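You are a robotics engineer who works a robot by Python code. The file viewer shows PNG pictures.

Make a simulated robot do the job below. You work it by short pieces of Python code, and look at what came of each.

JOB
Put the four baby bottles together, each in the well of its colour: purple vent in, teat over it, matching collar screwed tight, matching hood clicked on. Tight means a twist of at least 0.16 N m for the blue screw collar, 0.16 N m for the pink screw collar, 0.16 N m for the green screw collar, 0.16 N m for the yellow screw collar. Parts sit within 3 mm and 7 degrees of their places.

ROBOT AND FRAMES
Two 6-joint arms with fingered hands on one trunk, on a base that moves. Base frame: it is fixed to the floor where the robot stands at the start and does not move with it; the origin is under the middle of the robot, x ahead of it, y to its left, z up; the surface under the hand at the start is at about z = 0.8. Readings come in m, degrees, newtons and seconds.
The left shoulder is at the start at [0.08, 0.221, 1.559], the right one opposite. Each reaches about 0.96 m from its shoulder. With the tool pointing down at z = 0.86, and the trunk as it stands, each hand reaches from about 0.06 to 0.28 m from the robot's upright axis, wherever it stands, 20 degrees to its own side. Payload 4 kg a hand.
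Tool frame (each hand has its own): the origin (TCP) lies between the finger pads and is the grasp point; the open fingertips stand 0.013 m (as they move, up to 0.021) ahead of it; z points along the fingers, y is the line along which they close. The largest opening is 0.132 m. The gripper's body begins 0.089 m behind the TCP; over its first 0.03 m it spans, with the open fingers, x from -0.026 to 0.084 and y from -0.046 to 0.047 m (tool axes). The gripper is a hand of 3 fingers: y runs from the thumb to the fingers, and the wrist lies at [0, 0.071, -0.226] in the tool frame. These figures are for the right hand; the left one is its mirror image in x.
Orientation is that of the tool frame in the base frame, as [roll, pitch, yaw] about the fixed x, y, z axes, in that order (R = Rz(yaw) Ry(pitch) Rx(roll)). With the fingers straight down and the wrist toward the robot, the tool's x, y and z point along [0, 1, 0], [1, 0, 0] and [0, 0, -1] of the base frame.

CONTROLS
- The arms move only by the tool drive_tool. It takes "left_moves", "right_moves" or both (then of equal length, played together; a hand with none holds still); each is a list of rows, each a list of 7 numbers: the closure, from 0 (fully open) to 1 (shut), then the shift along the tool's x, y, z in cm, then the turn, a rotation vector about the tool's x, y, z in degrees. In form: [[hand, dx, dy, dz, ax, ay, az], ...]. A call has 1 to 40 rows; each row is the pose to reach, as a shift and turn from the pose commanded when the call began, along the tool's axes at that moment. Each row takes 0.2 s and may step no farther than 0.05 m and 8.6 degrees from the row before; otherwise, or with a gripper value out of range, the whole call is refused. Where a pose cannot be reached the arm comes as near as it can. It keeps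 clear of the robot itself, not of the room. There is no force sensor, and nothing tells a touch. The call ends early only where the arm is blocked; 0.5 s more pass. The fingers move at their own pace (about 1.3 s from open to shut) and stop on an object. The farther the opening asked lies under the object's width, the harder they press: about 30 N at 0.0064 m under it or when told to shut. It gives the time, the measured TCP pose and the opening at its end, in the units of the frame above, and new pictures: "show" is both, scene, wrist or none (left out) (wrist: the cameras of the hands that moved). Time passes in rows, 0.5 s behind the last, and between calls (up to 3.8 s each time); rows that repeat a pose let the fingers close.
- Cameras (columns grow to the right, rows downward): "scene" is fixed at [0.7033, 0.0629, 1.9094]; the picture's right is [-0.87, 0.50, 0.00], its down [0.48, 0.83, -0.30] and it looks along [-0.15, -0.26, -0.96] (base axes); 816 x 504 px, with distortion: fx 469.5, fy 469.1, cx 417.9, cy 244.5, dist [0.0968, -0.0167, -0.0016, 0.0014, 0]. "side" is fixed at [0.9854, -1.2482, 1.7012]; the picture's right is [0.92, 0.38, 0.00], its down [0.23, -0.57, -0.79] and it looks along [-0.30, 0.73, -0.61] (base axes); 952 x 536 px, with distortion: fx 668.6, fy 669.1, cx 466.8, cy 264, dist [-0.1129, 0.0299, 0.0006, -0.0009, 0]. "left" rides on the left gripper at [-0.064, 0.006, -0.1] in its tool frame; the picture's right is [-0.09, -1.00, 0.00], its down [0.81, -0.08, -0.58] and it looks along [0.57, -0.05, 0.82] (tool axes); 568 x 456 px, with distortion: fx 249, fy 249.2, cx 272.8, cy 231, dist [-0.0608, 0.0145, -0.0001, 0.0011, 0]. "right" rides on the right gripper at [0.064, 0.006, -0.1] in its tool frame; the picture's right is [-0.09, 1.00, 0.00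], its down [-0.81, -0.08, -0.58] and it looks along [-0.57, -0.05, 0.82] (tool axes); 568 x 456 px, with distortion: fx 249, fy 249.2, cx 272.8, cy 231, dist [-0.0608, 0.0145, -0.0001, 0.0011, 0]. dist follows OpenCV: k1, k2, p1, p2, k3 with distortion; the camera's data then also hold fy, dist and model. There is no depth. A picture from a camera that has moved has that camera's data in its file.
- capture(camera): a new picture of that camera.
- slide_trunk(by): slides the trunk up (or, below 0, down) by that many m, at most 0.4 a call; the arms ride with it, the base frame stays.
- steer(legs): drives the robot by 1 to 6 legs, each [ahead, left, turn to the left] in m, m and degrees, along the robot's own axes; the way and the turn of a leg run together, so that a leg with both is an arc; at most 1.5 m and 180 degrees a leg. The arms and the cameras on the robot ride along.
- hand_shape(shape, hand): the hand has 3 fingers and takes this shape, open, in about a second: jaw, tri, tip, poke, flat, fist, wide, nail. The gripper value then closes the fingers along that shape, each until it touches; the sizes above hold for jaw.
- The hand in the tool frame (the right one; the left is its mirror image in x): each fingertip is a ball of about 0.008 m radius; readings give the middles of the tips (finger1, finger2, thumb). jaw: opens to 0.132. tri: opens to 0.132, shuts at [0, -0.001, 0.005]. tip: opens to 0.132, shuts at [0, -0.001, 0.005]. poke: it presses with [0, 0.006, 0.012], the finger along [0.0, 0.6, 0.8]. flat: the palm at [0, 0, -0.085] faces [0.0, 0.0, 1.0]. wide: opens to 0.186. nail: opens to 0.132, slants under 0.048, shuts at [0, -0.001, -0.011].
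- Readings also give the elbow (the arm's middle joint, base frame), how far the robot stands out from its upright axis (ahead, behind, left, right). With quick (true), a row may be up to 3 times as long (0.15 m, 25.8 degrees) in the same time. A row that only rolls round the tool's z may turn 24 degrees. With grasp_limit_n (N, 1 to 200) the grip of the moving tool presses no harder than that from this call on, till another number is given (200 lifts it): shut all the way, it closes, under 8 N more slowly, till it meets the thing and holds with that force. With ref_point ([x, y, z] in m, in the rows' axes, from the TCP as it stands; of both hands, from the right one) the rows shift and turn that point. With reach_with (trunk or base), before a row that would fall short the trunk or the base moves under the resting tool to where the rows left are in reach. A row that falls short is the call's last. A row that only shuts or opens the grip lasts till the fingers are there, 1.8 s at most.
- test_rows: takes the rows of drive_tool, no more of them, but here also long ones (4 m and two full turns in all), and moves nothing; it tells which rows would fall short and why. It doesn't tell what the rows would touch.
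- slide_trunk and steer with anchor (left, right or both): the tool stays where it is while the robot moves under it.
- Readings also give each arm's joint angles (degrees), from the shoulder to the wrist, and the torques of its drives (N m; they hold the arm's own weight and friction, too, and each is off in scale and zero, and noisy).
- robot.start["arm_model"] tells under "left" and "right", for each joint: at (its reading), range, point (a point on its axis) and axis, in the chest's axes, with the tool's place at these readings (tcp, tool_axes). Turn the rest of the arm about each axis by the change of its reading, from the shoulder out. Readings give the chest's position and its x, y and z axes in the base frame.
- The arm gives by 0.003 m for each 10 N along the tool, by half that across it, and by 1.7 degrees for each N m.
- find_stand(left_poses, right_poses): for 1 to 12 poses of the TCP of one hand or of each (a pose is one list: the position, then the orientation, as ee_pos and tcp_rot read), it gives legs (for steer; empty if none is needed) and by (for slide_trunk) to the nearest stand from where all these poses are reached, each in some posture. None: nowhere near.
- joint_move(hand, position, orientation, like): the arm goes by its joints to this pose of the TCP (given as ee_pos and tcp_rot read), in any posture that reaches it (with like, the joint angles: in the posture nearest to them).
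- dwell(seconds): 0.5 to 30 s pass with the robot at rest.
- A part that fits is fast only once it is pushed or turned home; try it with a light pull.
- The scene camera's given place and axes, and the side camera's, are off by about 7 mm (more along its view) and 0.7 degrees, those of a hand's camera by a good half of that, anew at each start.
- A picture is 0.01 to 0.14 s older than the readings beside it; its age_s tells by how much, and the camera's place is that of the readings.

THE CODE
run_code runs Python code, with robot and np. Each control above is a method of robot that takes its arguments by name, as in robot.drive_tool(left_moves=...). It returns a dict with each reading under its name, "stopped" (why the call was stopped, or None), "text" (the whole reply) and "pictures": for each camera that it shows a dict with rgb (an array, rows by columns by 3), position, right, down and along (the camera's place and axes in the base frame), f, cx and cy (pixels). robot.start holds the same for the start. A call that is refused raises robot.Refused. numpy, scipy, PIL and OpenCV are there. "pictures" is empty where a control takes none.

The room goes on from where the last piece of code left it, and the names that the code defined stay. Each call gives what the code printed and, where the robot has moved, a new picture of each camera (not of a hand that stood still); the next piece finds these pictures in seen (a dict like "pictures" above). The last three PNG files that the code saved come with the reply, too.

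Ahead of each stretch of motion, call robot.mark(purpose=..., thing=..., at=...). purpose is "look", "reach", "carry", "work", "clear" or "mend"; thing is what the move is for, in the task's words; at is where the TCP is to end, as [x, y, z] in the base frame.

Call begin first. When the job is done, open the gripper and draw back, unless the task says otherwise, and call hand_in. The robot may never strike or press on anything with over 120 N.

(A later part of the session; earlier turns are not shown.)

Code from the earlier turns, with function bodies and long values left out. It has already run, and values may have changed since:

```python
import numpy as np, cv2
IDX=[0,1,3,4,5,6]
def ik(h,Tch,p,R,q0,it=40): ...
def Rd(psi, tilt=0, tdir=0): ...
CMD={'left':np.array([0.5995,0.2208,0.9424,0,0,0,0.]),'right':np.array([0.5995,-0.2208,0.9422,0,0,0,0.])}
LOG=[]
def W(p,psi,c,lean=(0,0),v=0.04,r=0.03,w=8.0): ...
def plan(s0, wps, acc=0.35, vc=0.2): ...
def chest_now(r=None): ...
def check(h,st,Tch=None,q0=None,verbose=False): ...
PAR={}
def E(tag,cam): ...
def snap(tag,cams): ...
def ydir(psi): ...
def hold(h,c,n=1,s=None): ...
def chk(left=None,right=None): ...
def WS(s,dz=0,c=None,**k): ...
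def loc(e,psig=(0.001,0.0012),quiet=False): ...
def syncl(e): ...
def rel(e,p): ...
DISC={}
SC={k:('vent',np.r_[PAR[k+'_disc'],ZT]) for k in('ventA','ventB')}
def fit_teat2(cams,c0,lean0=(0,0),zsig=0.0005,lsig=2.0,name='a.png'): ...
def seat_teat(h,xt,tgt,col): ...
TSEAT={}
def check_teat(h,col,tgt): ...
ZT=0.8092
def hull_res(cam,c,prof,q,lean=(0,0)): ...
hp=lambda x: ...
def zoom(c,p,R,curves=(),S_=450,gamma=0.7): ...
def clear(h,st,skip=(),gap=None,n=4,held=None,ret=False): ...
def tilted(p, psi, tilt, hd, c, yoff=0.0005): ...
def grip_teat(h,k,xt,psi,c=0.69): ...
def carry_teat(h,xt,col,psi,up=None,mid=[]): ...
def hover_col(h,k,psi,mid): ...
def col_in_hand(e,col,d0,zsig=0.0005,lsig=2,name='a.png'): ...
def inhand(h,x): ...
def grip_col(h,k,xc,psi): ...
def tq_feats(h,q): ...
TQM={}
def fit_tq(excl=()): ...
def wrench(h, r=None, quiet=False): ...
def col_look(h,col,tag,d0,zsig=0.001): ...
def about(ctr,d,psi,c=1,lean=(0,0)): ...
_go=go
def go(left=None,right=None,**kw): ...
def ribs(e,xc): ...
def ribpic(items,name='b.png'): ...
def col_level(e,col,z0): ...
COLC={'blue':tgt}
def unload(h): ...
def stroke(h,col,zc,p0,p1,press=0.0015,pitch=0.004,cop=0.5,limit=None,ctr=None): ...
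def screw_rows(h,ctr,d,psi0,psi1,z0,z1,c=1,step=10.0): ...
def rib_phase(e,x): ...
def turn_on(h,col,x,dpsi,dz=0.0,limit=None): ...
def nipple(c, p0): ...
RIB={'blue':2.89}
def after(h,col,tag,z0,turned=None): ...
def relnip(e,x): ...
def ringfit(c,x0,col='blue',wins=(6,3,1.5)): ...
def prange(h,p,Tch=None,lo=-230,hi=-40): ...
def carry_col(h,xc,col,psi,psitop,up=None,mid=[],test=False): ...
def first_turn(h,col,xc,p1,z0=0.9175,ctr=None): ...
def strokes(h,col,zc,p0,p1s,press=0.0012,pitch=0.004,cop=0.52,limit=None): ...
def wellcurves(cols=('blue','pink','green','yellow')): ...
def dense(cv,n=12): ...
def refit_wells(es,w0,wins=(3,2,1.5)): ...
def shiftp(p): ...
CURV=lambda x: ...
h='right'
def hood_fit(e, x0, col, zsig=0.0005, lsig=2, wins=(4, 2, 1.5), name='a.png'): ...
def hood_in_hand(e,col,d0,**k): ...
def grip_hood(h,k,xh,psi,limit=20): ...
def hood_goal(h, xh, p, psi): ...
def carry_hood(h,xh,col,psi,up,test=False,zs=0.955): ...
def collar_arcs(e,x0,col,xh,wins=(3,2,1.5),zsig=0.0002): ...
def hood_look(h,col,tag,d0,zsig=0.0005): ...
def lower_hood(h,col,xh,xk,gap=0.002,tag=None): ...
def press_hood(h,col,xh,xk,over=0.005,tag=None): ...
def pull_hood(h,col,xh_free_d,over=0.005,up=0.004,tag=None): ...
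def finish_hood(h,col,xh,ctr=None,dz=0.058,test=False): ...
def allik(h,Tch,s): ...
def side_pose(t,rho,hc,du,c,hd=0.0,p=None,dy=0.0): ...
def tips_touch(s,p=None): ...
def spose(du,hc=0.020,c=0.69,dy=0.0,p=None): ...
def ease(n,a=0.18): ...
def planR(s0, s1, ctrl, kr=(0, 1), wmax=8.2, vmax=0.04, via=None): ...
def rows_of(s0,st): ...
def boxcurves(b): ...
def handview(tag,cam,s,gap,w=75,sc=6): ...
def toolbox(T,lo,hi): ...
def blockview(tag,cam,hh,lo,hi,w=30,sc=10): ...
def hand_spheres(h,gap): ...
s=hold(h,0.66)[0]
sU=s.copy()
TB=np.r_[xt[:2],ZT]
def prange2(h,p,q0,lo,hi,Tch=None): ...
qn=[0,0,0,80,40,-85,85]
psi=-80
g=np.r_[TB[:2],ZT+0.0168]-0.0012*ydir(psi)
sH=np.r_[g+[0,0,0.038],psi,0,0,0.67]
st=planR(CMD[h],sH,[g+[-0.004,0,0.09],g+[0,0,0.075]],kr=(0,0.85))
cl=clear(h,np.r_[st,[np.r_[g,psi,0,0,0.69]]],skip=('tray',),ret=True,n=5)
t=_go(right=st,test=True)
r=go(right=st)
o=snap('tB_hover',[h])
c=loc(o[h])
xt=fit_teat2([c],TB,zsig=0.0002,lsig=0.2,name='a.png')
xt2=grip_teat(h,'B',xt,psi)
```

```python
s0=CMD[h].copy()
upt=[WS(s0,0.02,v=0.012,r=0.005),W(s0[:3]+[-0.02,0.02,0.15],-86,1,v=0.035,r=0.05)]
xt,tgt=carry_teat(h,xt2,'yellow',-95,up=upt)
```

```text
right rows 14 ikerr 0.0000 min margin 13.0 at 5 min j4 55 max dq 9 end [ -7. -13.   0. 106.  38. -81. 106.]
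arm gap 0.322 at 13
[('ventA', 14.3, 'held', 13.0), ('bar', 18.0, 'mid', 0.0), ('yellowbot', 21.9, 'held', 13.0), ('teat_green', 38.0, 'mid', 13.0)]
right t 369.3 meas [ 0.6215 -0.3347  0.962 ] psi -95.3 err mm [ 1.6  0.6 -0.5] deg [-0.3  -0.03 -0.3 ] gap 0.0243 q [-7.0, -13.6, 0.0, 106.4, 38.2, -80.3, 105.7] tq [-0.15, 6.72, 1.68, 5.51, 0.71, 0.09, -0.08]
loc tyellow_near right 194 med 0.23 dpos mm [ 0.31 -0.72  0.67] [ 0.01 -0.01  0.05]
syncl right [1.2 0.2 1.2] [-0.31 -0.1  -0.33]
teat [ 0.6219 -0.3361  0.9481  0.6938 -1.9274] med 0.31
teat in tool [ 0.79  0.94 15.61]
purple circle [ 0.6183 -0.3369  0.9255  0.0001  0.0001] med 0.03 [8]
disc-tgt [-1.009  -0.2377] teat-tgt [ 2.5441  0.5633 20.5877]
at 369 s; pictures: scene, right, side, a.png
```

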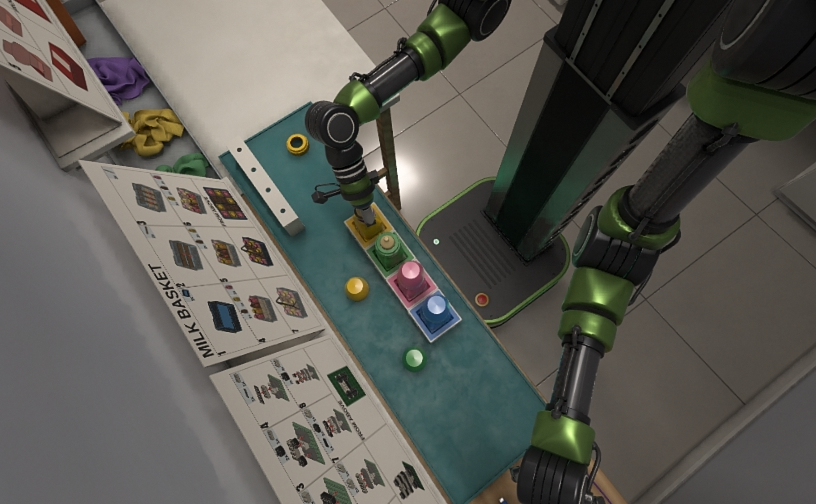

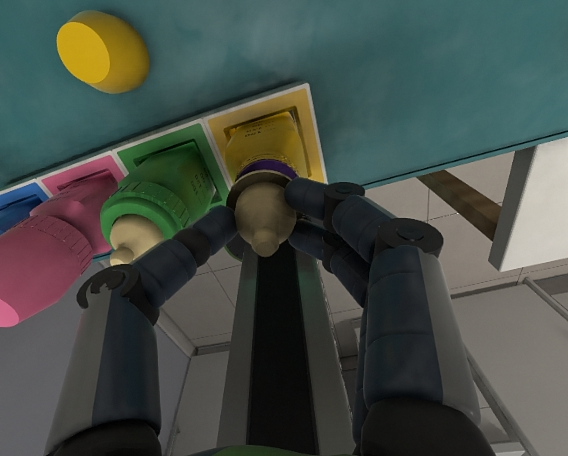

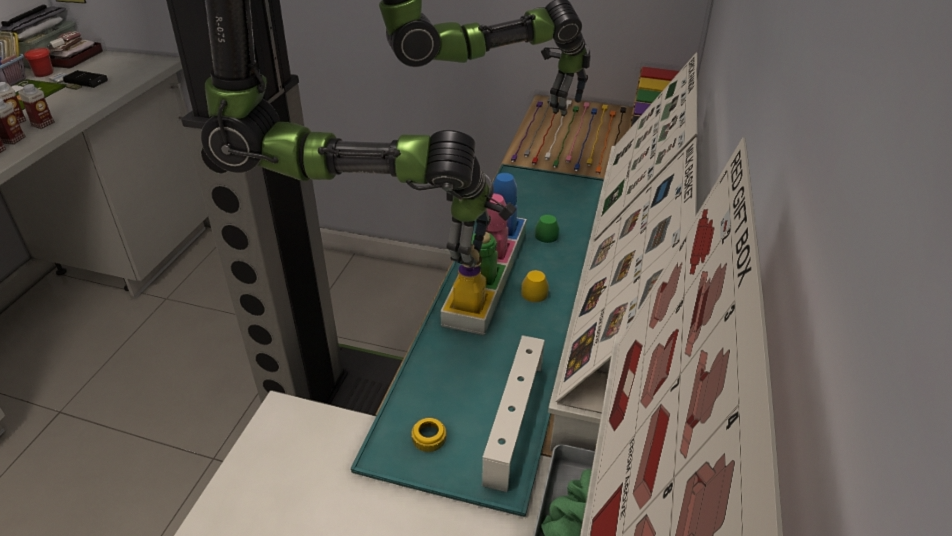

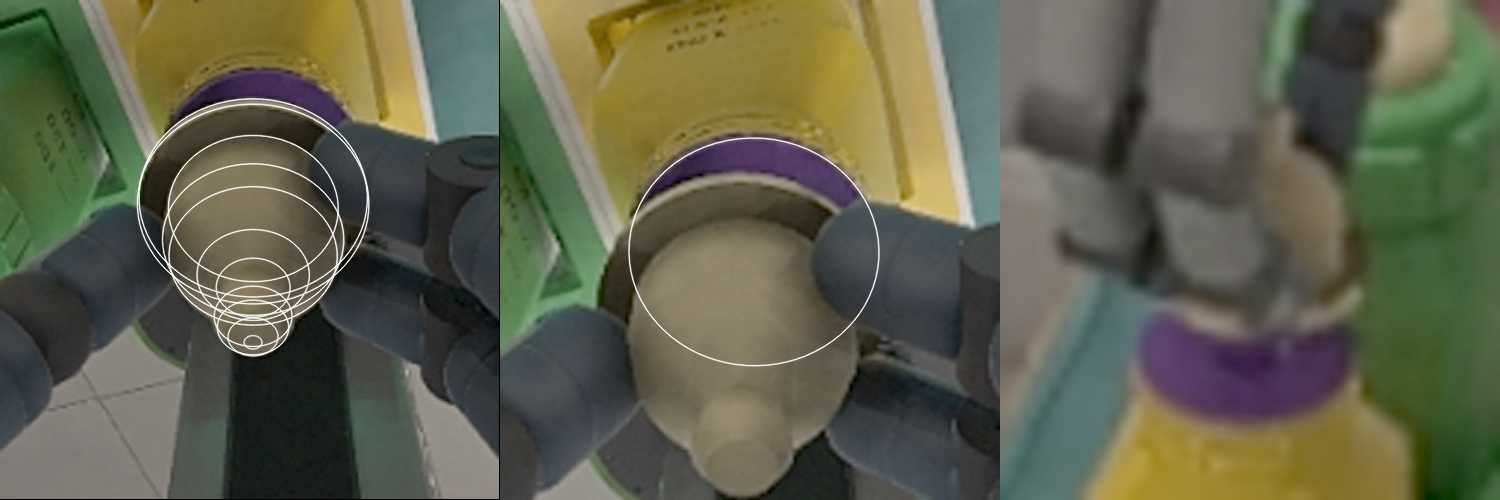

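```python
xt=seat_teat(h,xt,tgt,'yellow')
```

```text
right t 370.8 meas [ 0.6173 -0.3344  0.9432] psi -95.4 err mm [-1.2  1.3  1.1] deg [-0.09  0.05 -0.17] gap 0.0245 q [-7.1, -13.9, 0.0, 103.4, 38.5, -77.5, 103.7] tq [-0.17, 4.6, 1.91, 4.16, 0.54, 0.07, -0.02]
loc tyellow_on right 174 med 0.20 dpos mm [ 0.21 -0.01  1.18] [-0.    0.04 -0.01]
syncl right [-1.5  0.4  1.4] [ 0.05  0.05 -0.06]
teat [ 0.618  -0.3361  0.9281  1.0308 -1.6964] med 0.30
teat in tool [ 0.83  0.79 15.4 ]
teat-tgt [-1.3816  0.5643  0.6476]
at 371 s; pictures: scene, right, side, a.png
```

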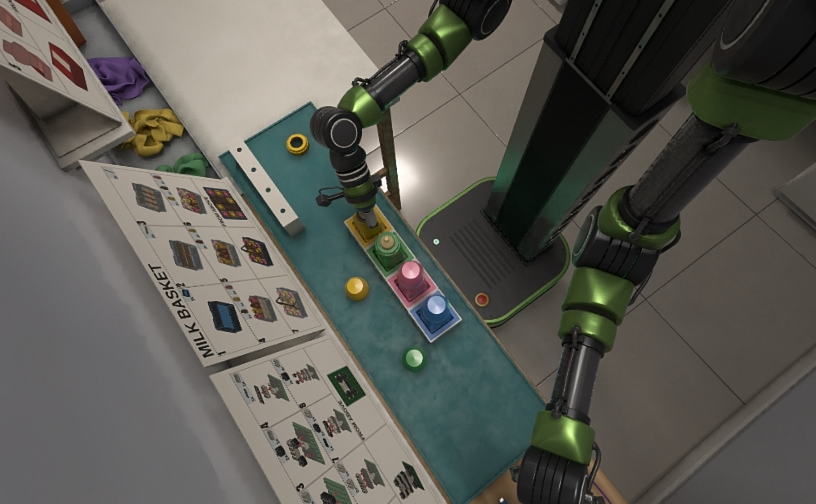

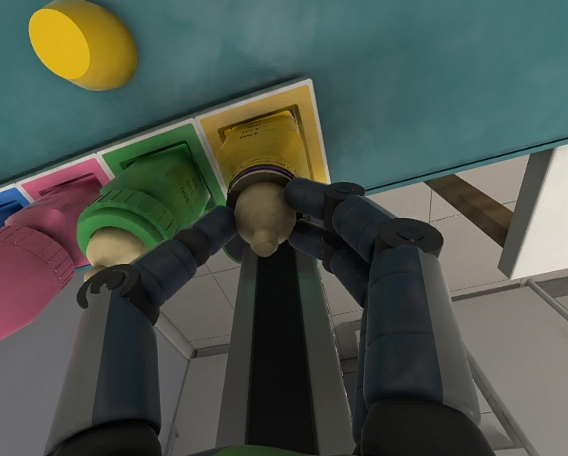

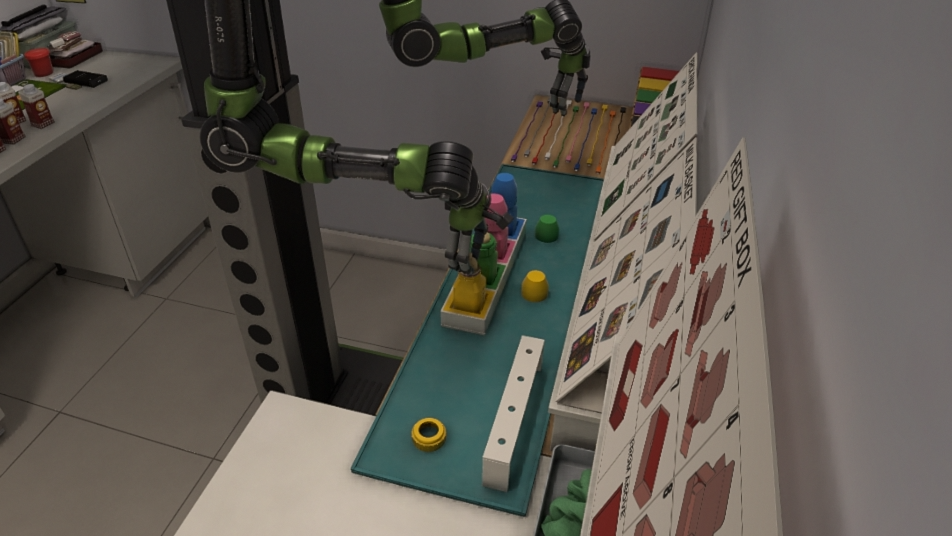

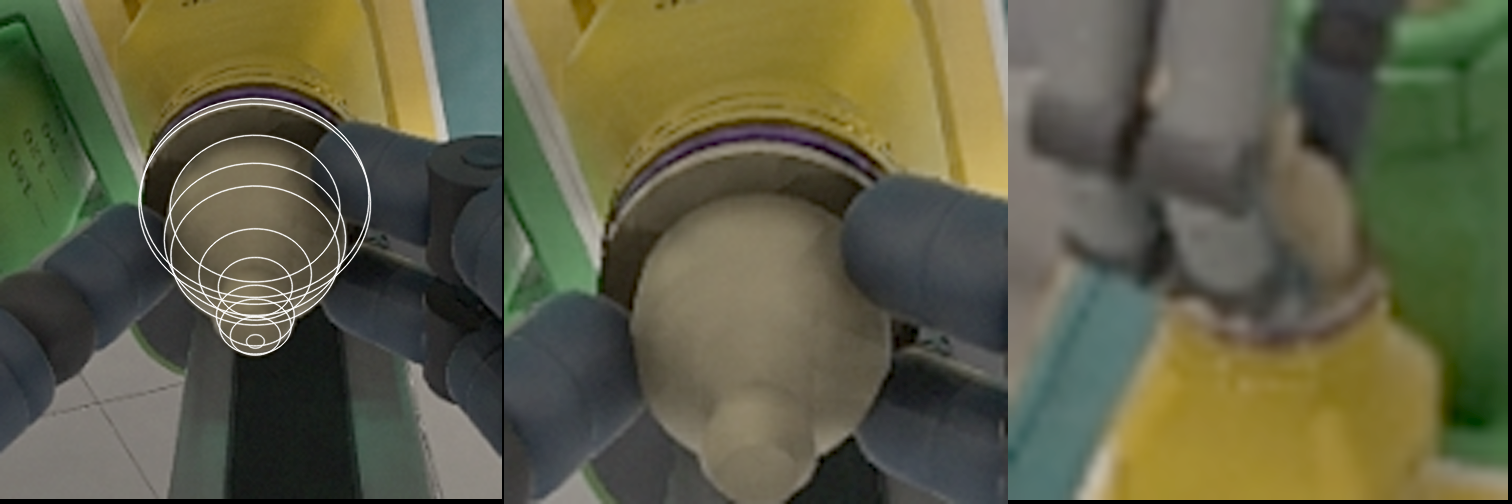

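```python
s1=CMD[h].copy(); s1[:3]+=[0.0011,-0.0004,0.0005]
s=hold(h,0.62,1,s1)[0]; top=s.copy(); top[2]+=0.045
st=np.r_[[s1],[s],plan(s,[WS(top,v=0.025)])]; check(h,st); clear(h,st,skip=('tray',))
robot.mark(purpose='clear',thing='teat',at=top[:3].tolist())
r=go(right=st)
x=check_teat(h,'yellow',tgt)
```

```text
right rows 5 ikerr 0.0000 min margin 31.3 at 4 min j4 103 max dq 4 end [ -7. -14.   0. 111.  38. -84. 108.]
clear right [('ventA', -5.2, 'tip', 0.0), ('yellowbot', 6.5, 'tip', 0.0), ('col_green', 18.8, 'tip', 1.0), ('teat_green', 21.8, 'tip', 1.0)]
right t 373.1 meas [ 0.6177 -0.3351  0.9887] psi -95.4 err mm [-0.5  0.6 -0.3] deg [-0.14  0.   -0.1 ] gap 0.0509 q [-6.9, -14.2, 0.0, 111.1, 37.8, -83.5, 108.2] tq [0.39, 6.72, 1.85, 5.9, 0.67, -0.03, -0.04]
loc tyellow_done right 196 med 0.18 dpos mm [-0.12  0.29  1.06] [0.   0.01 0.03]
syncl right [ 0.1 -0.2 -0.9] [-0.01 -0.    0.1 ]
teat [ 0.6185 -0.3368  0.9296 -0.0973 -0.0954] med 0.20
seated teat-tgt [-0.8762 -0.1357  2.1302]
at 373 s; pictures: scene, right, side, b.png
```

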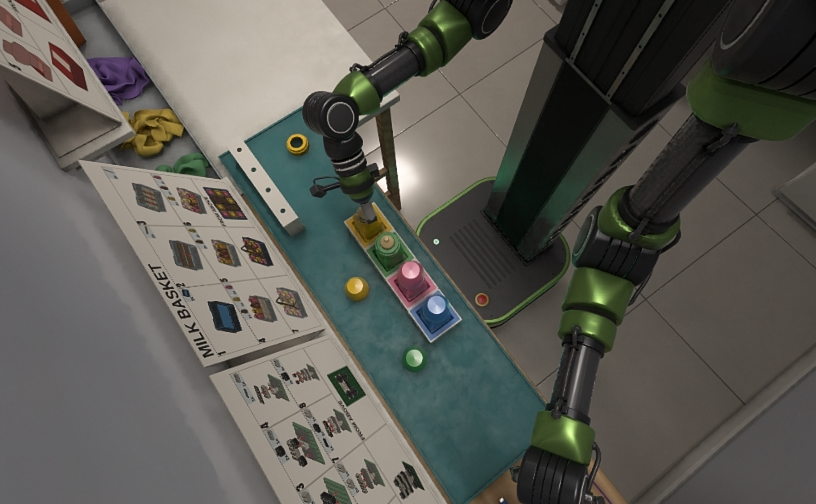

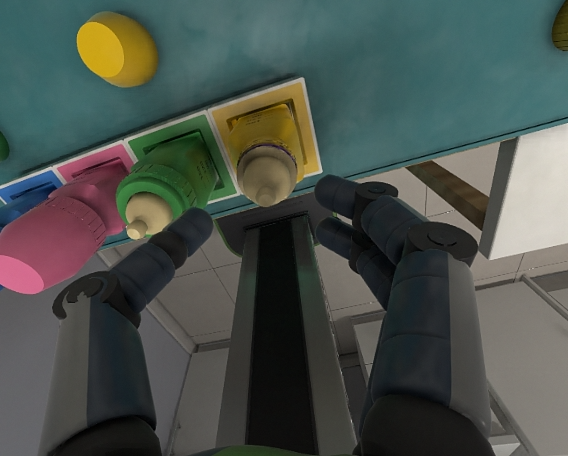

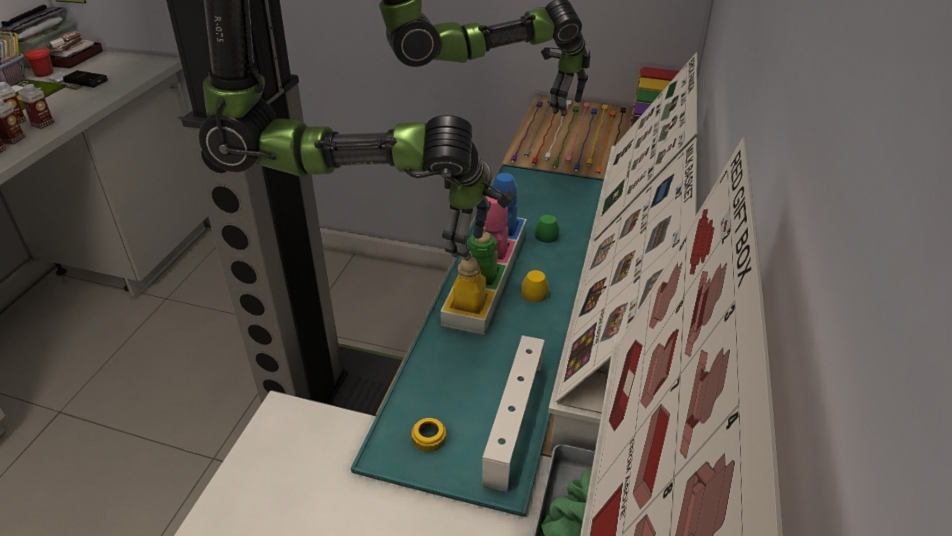

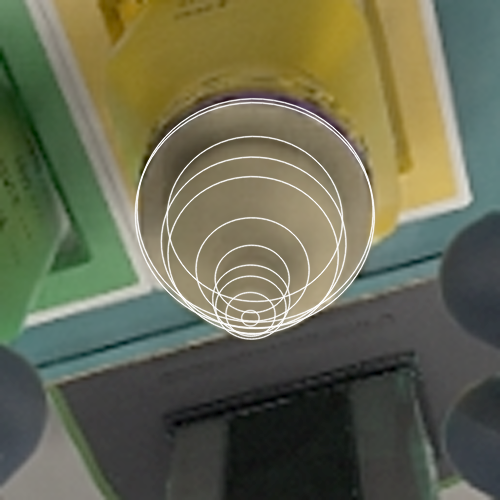

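```python
TSEAT['yellow'][:3]=[0.6182,-0.3368,0.9275]; SC['teat_yellow']=('teat',TSEAT['yellow'][:3].copy())
xc=hover_col('right','y',-88,[W([0.63,-0.42,1.0],-93,0.55,r=0.05)])
```

```text
right rows 14 ikerr 0.0000 min margin 8.1 at 7 min j4 61 max dq 7 end [ 40.  11.   0.  61.  32. -97.  51.]
arm gap 0.322 at 0
[('teat_yellow', 16.0, 'tip', 1.0), ('ventA', 41.7, 'tip', 0.5), ('bar', 44.1, 'cam', 14.0), ('yellowbot', 52.3, 'tip', 0.0)]
right t 376.4 meas [ 0.6699 -0.6351  0.8514] psi -88.0 err mm [-0.   0.1 -2.6] deg [-0.   -0.01  0.3 ] gap 0.0681 q [40.3, 10.1, 0.0, 61.9, 31.5, -97.2, 50.8] tq [0.38, 15.66, 1.83, 4.31, 0.54, -0.28, -0.1]
loc ycol_hover right 84 med 0.34 dpos mm [ 0.53  0.74 -0.43] [-0.01  0.01 -0.  ]
syncl right [-0.5 -0.4 -1.7] [-0.07  0.1   0.26]
yellow circle [ 0.67   -0.6358  0.8093  0.0041 -0.0023] med 0.35 [71, 61]
[ 0.67   -0.6357] [ 0.74  0.37 43.01]
at 376 s; pictures: scene, right, side, a.png
```

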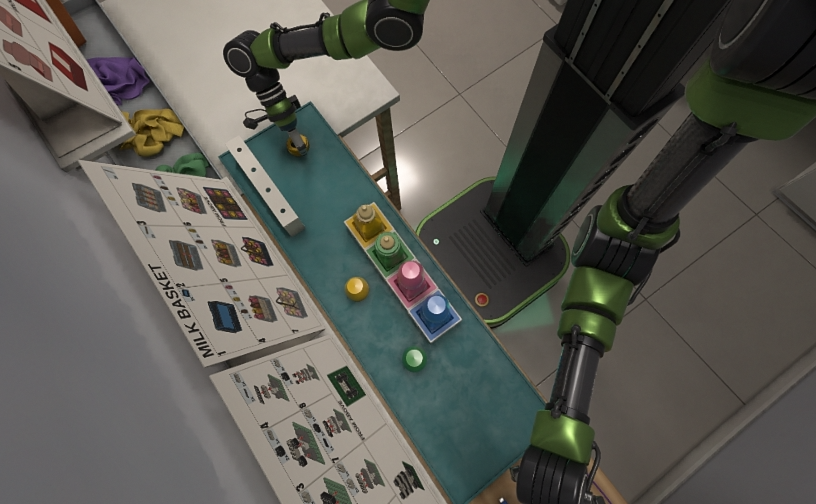

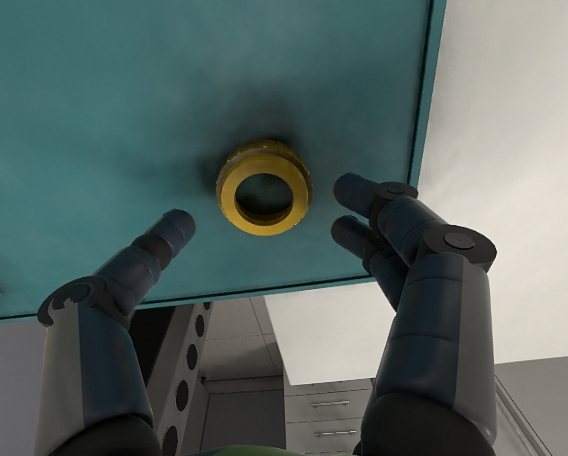

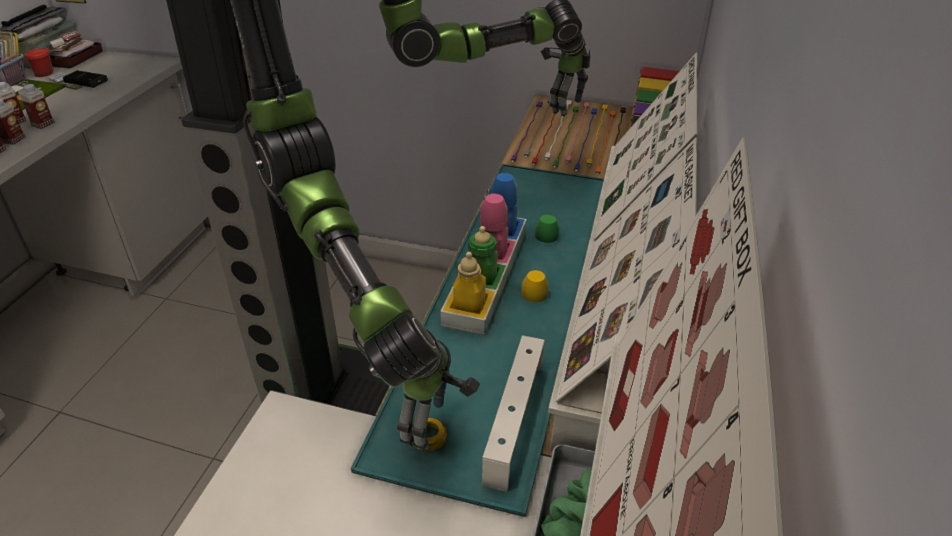

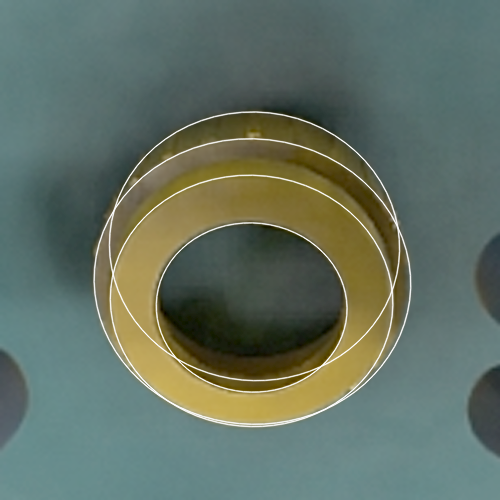

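```python
xc=grip_col('right','y',xc,-88)
s0=CMD[h].copy()
upy=[WS(s0,0.02,v=0.012,r=0.005),W(s0[:3]+[-0.012,0.07,0.14],-88,1,v=0.035,r=0.06),W([0.628,-0.42,1.008],-78,1,r=0.04)]
carry_col('right',xc,'yellow',-54,-66,up=upy,test=True)
```

```text
right rows 4 ikerr 0.0000 min margin 20.1 at 0 min j4 51 max dq 2 end [ 40.  14.   0.  51.  31. -91.  47.]
clear right [('bar', 44.6, 'cam', 3.0), ('leg2', 62.3, 'cam', 3.0), ('board', 102.3, 'cam', 3.0), ('ledge', 109.1, 'cam', 3.0)]
right t 379.0 meas [ 0.6704 -0.6333  0.8265] psi -87.6 err mm [0.4 2.  1.9] deg [ 0.4  -0.3  -0.11] gap 0.0474 q [40.1, 12.5, 0.0, 53.6, 31.1, -91.9, 47.3] tq [0.41, 15.29, 1.8, 4.4, 0.47, -0.33, -0.02]
[[0.0124, 0.0327, 0.0045], [-0.0122, 0.0327, 0.0051], [0.0001, -0.0318, 0.0037]]
loc ycol_grip right 0 med 0.00 dpos mm [0. 0. 0.] [0. 0. 0.]
syncl right [ 0.9 -0.3  1.1] [ 0.26 -0.3  -0.12]
yellow circle [ 0.6702 -0.6369  0.8097  0.4524  0.3374] med 0.36 [73, 54]
collar in tool [-0.7   1.24 15.91]
right rows 17 ikerr 0.0000 min margin 4.8 at 6 min j4 56 max dq 9 end [  -7.   -6.    0.   99.   38. -107.   74.]
arm gap 0.322 at 16
[('teat_yellow', 13.3, 'held', 16.0), ('ventA', 21.6, 'held', 16.0), ('yellowbot', 22.0, 'held', 16.0), ('col_green', 33.4, 'tip', 16.0)]
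at 379 s; pictures: scene, right, side, b.png
```

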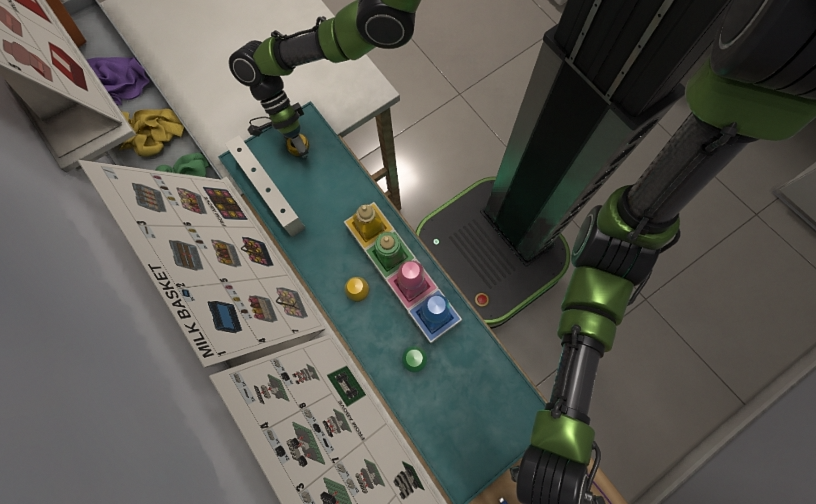

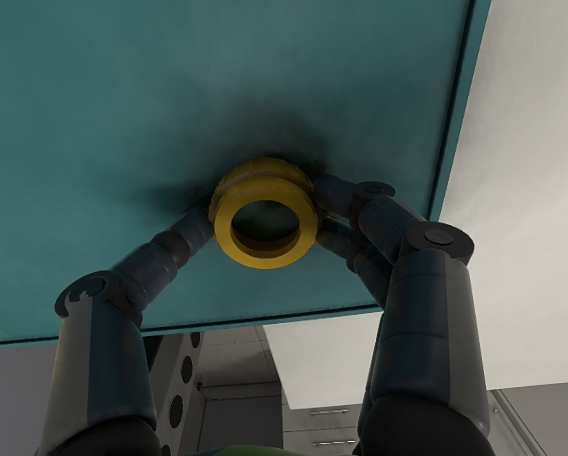

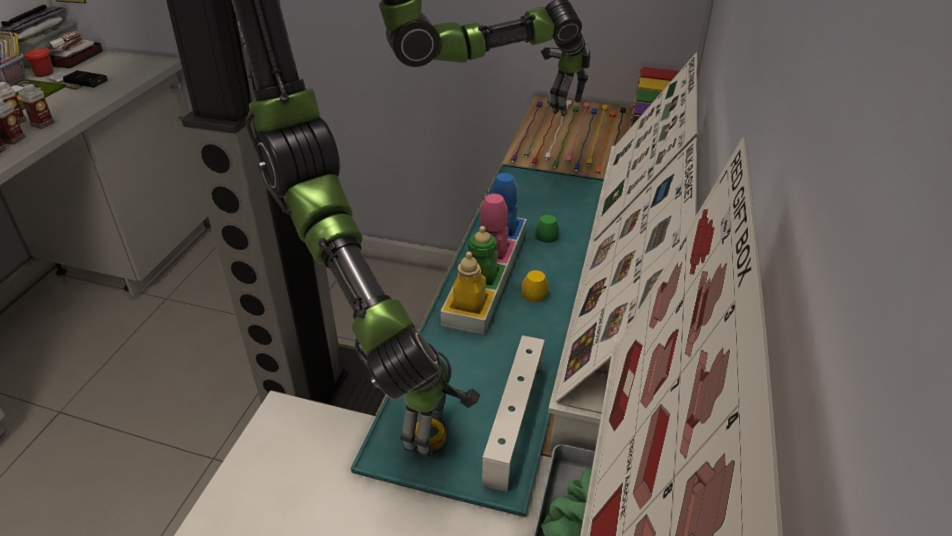

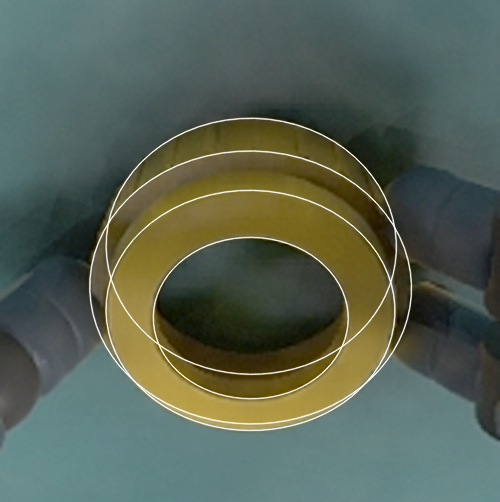

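```python
xc,tgt=carry_col('right',xc,'yellow',-54,-66,up=upy); print(xc,tgt)
```

```text
right rows 17 ikerr 0.0000 min margin 4.8 at 6 min j4 56 max dq 9 end [  -7.   -6.    0.   99.   38. -107.   74.]
arm gap 0.322 at 16
[('teat_yellow', 13.3, 'held', 16.0), ('ventA', 21.6, 'held', 16.0), ('yellowbot', 22.0, 'held', 16.0), ('col_green', 33.4, 'tip', 16.0)]
right t 382.9 meas [ 0.6189 -0.3344  0.9629] psi -54.2 err mm [0.4 0.9 1. ] deg [-0.2  -0.04  0.22] gap 0.0472 q [-7.3, -6.2, 0.0, 99.6, 38.5, -106.8, 74.6] tq [0.08, 9.55, 1.76, 5.09, 0.57, -0.13, -0.09]
loc cyellow_near right 38 med 0.29 dpos mm [-0.01  0.48  0.38] [-0.    0.01  0.  ]
syncl right [0.3 0.8 1.3] [-0.22  0.01  0.09]
yellow circle [ 0.6191 -0.3359  0.9476 -0.2882  0.0258] med 0.29 [71, 42]
collar in tool [-0.52  1.29 15.58]
collar-tgt [0.3332 0.8946]
[ 0.6191 -0.3359  0.9476 -0.2882  0.0258] [ 0.6188 -0.3367]
at 383 s; pictures: scene, right, side, a.png
```

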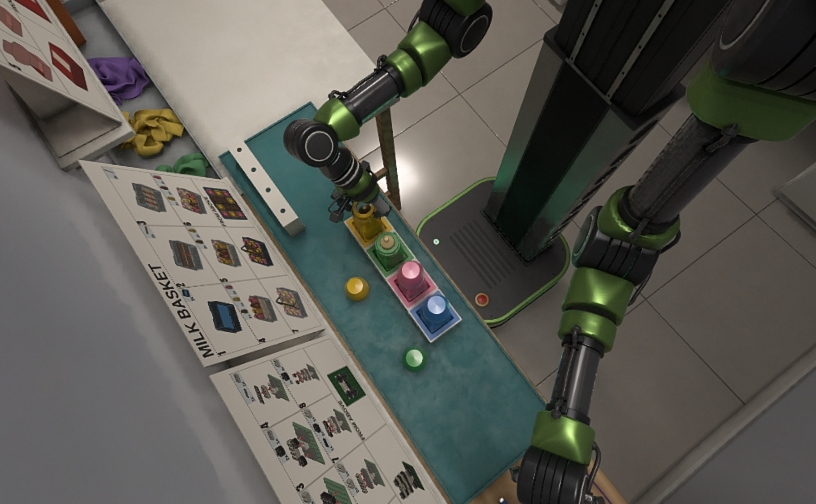

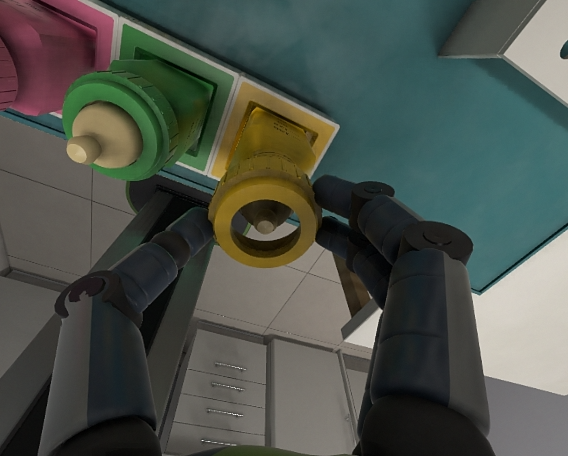

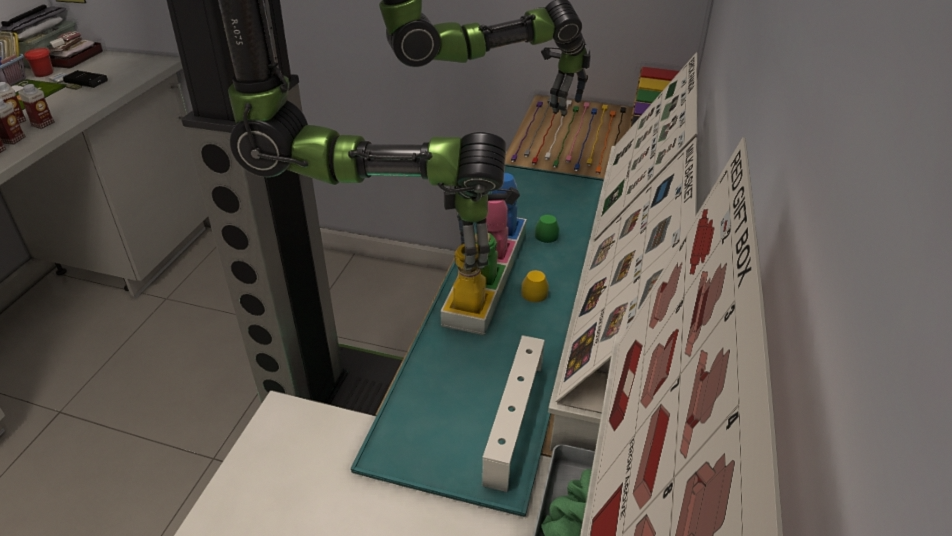

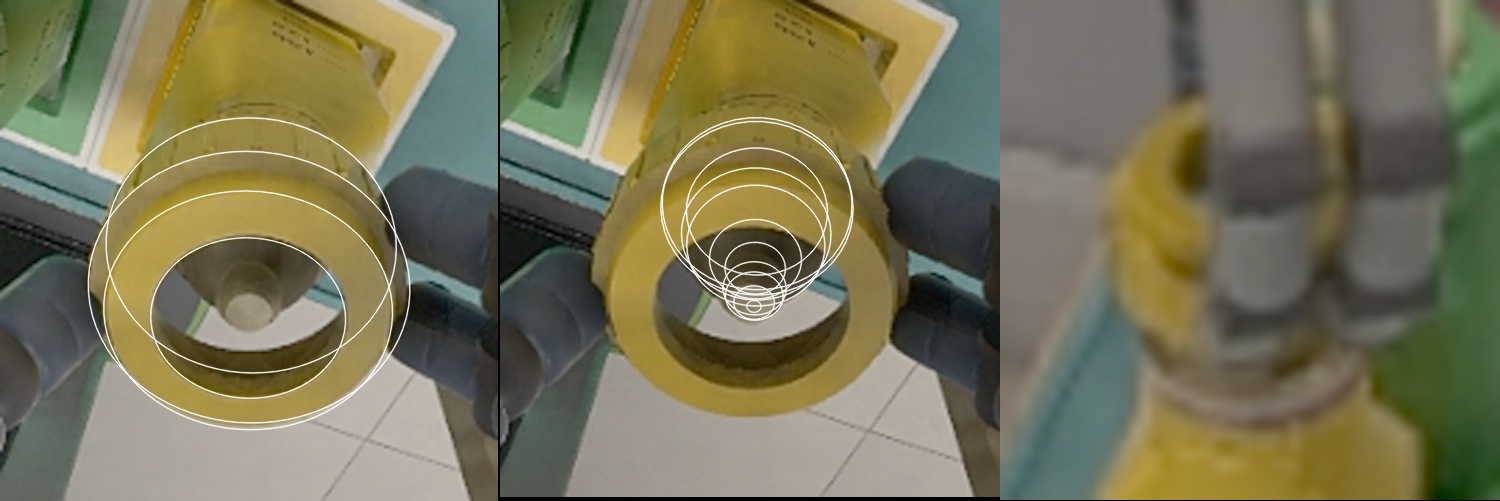

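```python
def fit_tq(h,skip_t=()):
    seen_=set(); X=[];Y=[]
    for r_,c_ in LOG:
        q=tuple(np.round(r_[h+'_joint angles'],0))
        if h+'_joint torques' not in r_ or any(abs(r_['time']-t_)<0.15 for t_ in skip_t): continue
        X.append(tq_feats(h,r_[h+'_joint angles'])[0]); Y.append(np.array(r_[h+'_joint torques'])[IDX])
    Y=np.array(Y); Wt=[];sd=[]
    for j in range(6):
        A=np.array([x[j] for x in X]); y=Y[:,j]; w=np.ones(len(y))
        for it in range(8):
            b=np.linalg.solve((A*w[:,None]).T@A+1e-4*np.eye(A.shape[1]),(A*w[:,None]).T@y); e_=y-A@b; s_=1.48*np.median(abs(e_)); w=1/(1+(e_/(2.5*s_))**2)
        Wt.append(b); sd.append(s_)
    print(h,len(Y),np.round(sd,3)); return Wt,np.array(sd)
TQM['right']=fit_tq('right',(319.8,320.7,338.7,339.8,370.8))
for r_,c_ in LOG[-14:]: print(r_['time'],end=' '); wrench('right',r_)
tgt=np.array([0.6187,-0.3365]); COLC['yellow']=tgt.copy(); d=inhand(h,xc); print(d)
s1=about(np.r_[tgt,0.9385],d,-49); s2=about(np.r_[tgt,0.9215],d,-40)
st=plan(CMD[h],[WS(s1,v=0.006,r=0.002),WS(s2,v=0.005)]); check(h,st)
r=go(right=st)
xc=col_look(h,'yellow','cy1',d); print((xc[:2]-tgt)*1e3, relnip(E('cy1',h),xc))
```

```text
right 113 [0.147 0.436 0.205 0.036 0.031 0.02 ]
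342.4 wrench right F [-1.  -0.3  0.8] Mz 0.016 (se Fz 1.3 Mz 0.066) dtq [-0.2   0.58  0.12  0.09 -0.11 -0.05]
349.2 wrench right F [ 0.3  0.6 -0.6] Mz -0.023 (se Fz 0.6 Mz 0.218) dtq [-0.27 -0.53 -0.13 -0.11 -0.    0.02]
351.9 wrench right F [ 1.3  0.6 -0.3] Mz -0.076 (se Fz 0.6 Mz 0.216) dtq [-0.34  0.54  0.05  0.05  0.03  0.03]
354.8 wrench right F [-0.3 -0.4 -0. ] Mz 0.111 (se Fz 0.6 Mz 0.215) dtq [ 0.14  0.09 -0.09 -0.05 -0.01 -0.02]
357.3 wrench right F [-1.  -0.3  0.4] Mz -0.012 (se Fz 0.6 Mz 0.216) dtq [ 0.21 -0.55  0.22  0.01 -0.02 -0.01]
358.5 wrench right F [0.4 0.  0.1] Mz 0.012 (se Fz 0.6 Mz 0.216) dtq [-0.05  0.4  -0.07  0.04 -0.01 -0.01]
363.1 wrench right F [ 0.2  0.2 -0.4] Mz 0.019 (se Fz 1.1 Mz 0.055) dtq [-0.02  0.24 -0.33  0.05  0.02 -0.04]
365.9 wrench right F [-0.1  0.1 -0.3] Mz 0.014 (se Fz 1.2 Mz 0.055) dtq [ 0.02 -0.35 -0.05 -0.   -0.01 -0.01]
369.3 wrench right F [ 0.3  0.7 -0.8] Mz 0.022 (se Fz 1.3 Mz 0.056) dtq [-0.44  0.12 -0.07  0.06  0.05 -0.03]
370.8 wrench right F [ 0.3  1.1 -4.8] Mz -0.053 (se Fz 1.3 Mz 0.056) dtq [-0.46 -1.84 -1.34 -0.11  0.04  0.03]
373.1 wrench right F [-0.3 -0.3  1.1] Mz 0.023 (se Fz 1.3 Mz 0.056) dtq [ 0.1   0.39  0.22  0.02 -0.08  0.01]
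376.4 wrench right F [ 0.1 -0.2  0.2] Mz 0.046 (se Fz 1.1 Mz 0.056) dtq [ 0.12  0.16  0.03 -0.    0.   -0.05]
379.0 wrench right F [-0.3 -0.1  0.4] Mz -0.006 (se Fz 1.1 Mz 0.055) dtq [ 0.15 -0.57  0.38 -0.05 -0.04  0.03]
382.9 wrench right F [ 0.2  0.  -0.7] Mz 0.045 (se Fz 1.2 Mz 0.057) dtq [-0.19 -0.09 -0.05 -0.08  0.02 -0.04]
[-0.0005  0.0013  0.0156]
right rows 6 ikerr 0.0000 min margin 4.0 at 5 min j4 92 max dq 3 end [  -8.   -3.    0.   92.   34. -111.   61.]
right t 384.7 meas [ 0.6193 -0.3362  0.9358] psi -39.7 err mm [ 1.3 -0.9 -1.3] deg [0.3  0.13 0.15] gap 0.0472 q [-8.4, -3.6, 0.0, 92.5, 34.2, -111.2, 60.4] tq [-0.33, 10.22, 1.85, 4.56, 0.68, -0.37, -0.07]
syncl right [ 0.3 -0.6 -0.5] [0.29 0.19 0.16]
yellow circle [ 0.6189 -0.3373  0.9208 -1.268  -0.2133] med 0.31 [44, 31]
collar in tool [-0.73  1.42 15.72]
wrench right F [-0.8  0.7 -0.7] Mz 0.056 (se Fz 1.1 Mz 0.058) dtq [-0.6  -0.43 -0.32  0.11 -0.14 -0.02]
[ 0.1979 -0.8274] (np.float64(0.9602423107236878), np.float64(39.39892619627739))
at 385 s; pictures: scene, right, side, a.png
```

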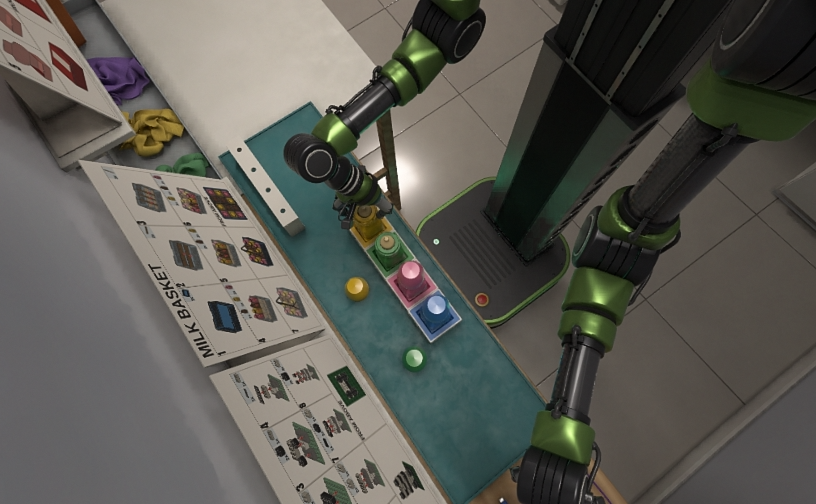

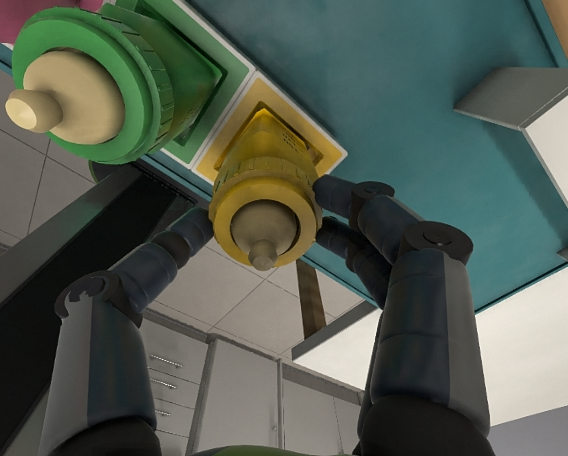

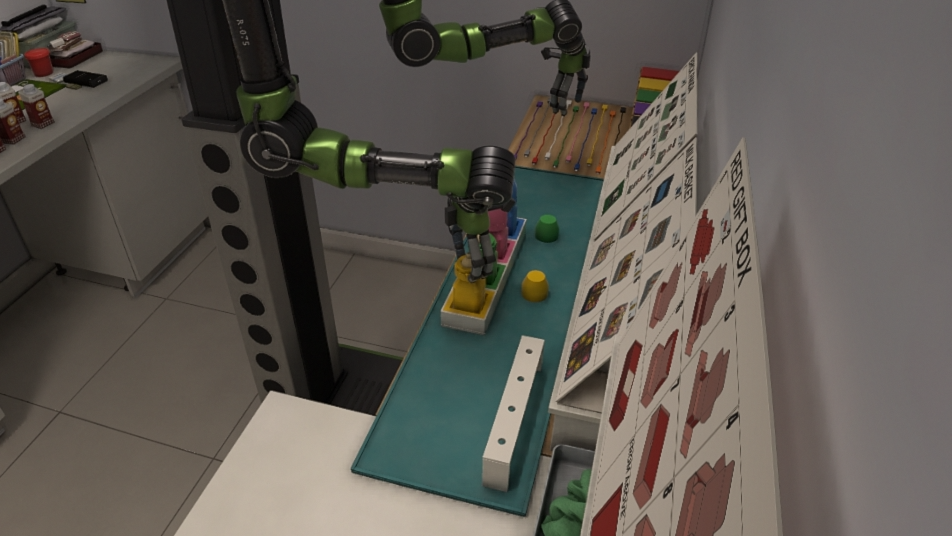

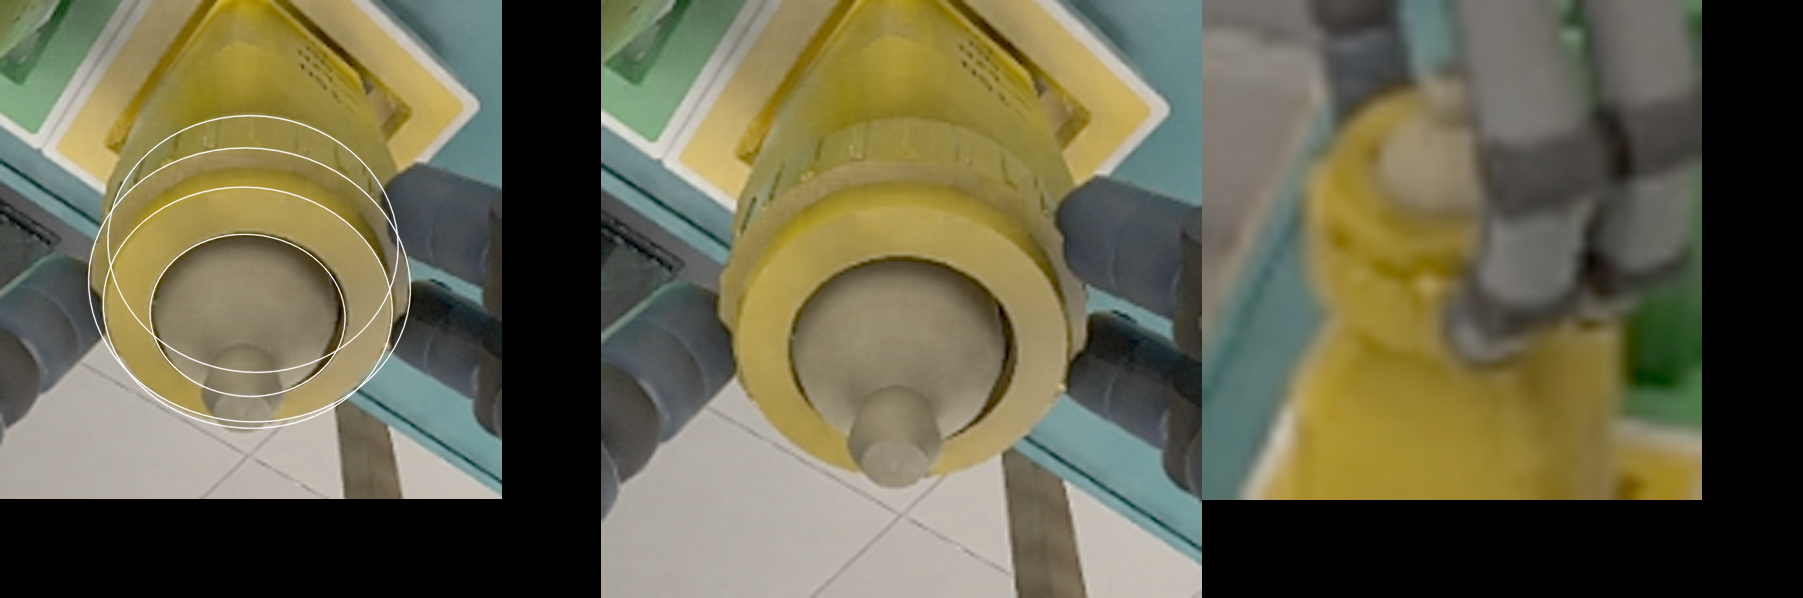

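```python
COLC['yellow']=np.array([0.6188,-0.3368]); RIB['yellow']=rib_phase(E('cy1',h),xc)[0]
r=first_turn(h,'yellow',xc,-144,z0=0.9176)
x=after(h,'yellow','cy2',0.918,turned=104); print(relnip(E('cy2',h),x))
```

```text
right rows 12 ikerr 0.0000 min margin 4.1 at 0 min j4 91 max dq 17 end [-15. -18.   0. 105.  13. -48. 160.]
arm gap 0.322 at 11
clear right [('ventA', 5.0, 'tip', 1.0), ('col_green', 11.4, 'tip', 5.5), ('teat_green', 15.9, 'mid', 5.5), ('ventB', 19.1, 'tip', 5.5)]
right t 387.7 meas [ 0.6183 -0.3364  0.9328] psi -143.7 err mm [-2.1  0.2  0.6] deg [0.3  0.22 0.04] gap 0.0472 q [-15.2, -19.1, 0.0, 105.9, 13.2, -48.3, 159.7] tq [-0.3, 2.36, 1.83, 4.2, 0.14, 0.38, -0.01]
syncl right [-1.2 -0.1  1.6] [ 0.35  0.36 -0.1 ]
collar [ 0.6184 -0.3369  0.9186] in tool [-0.22  0.8  15.19] rib 14.9 (0.33) slip mod 15: 0.8
wrench right F [ 1.8  1.2 -5.9] Mz -0.056 (se Fz 1.5 Mz 0.069) dtq [-0.62 -1.81 -1.61 -0.04  0.12  0.04]
(np.float64(0.9595888304903629), np.float64(41.02964673083853))
at 388 s; pictures: scene, right, side, a.png
```

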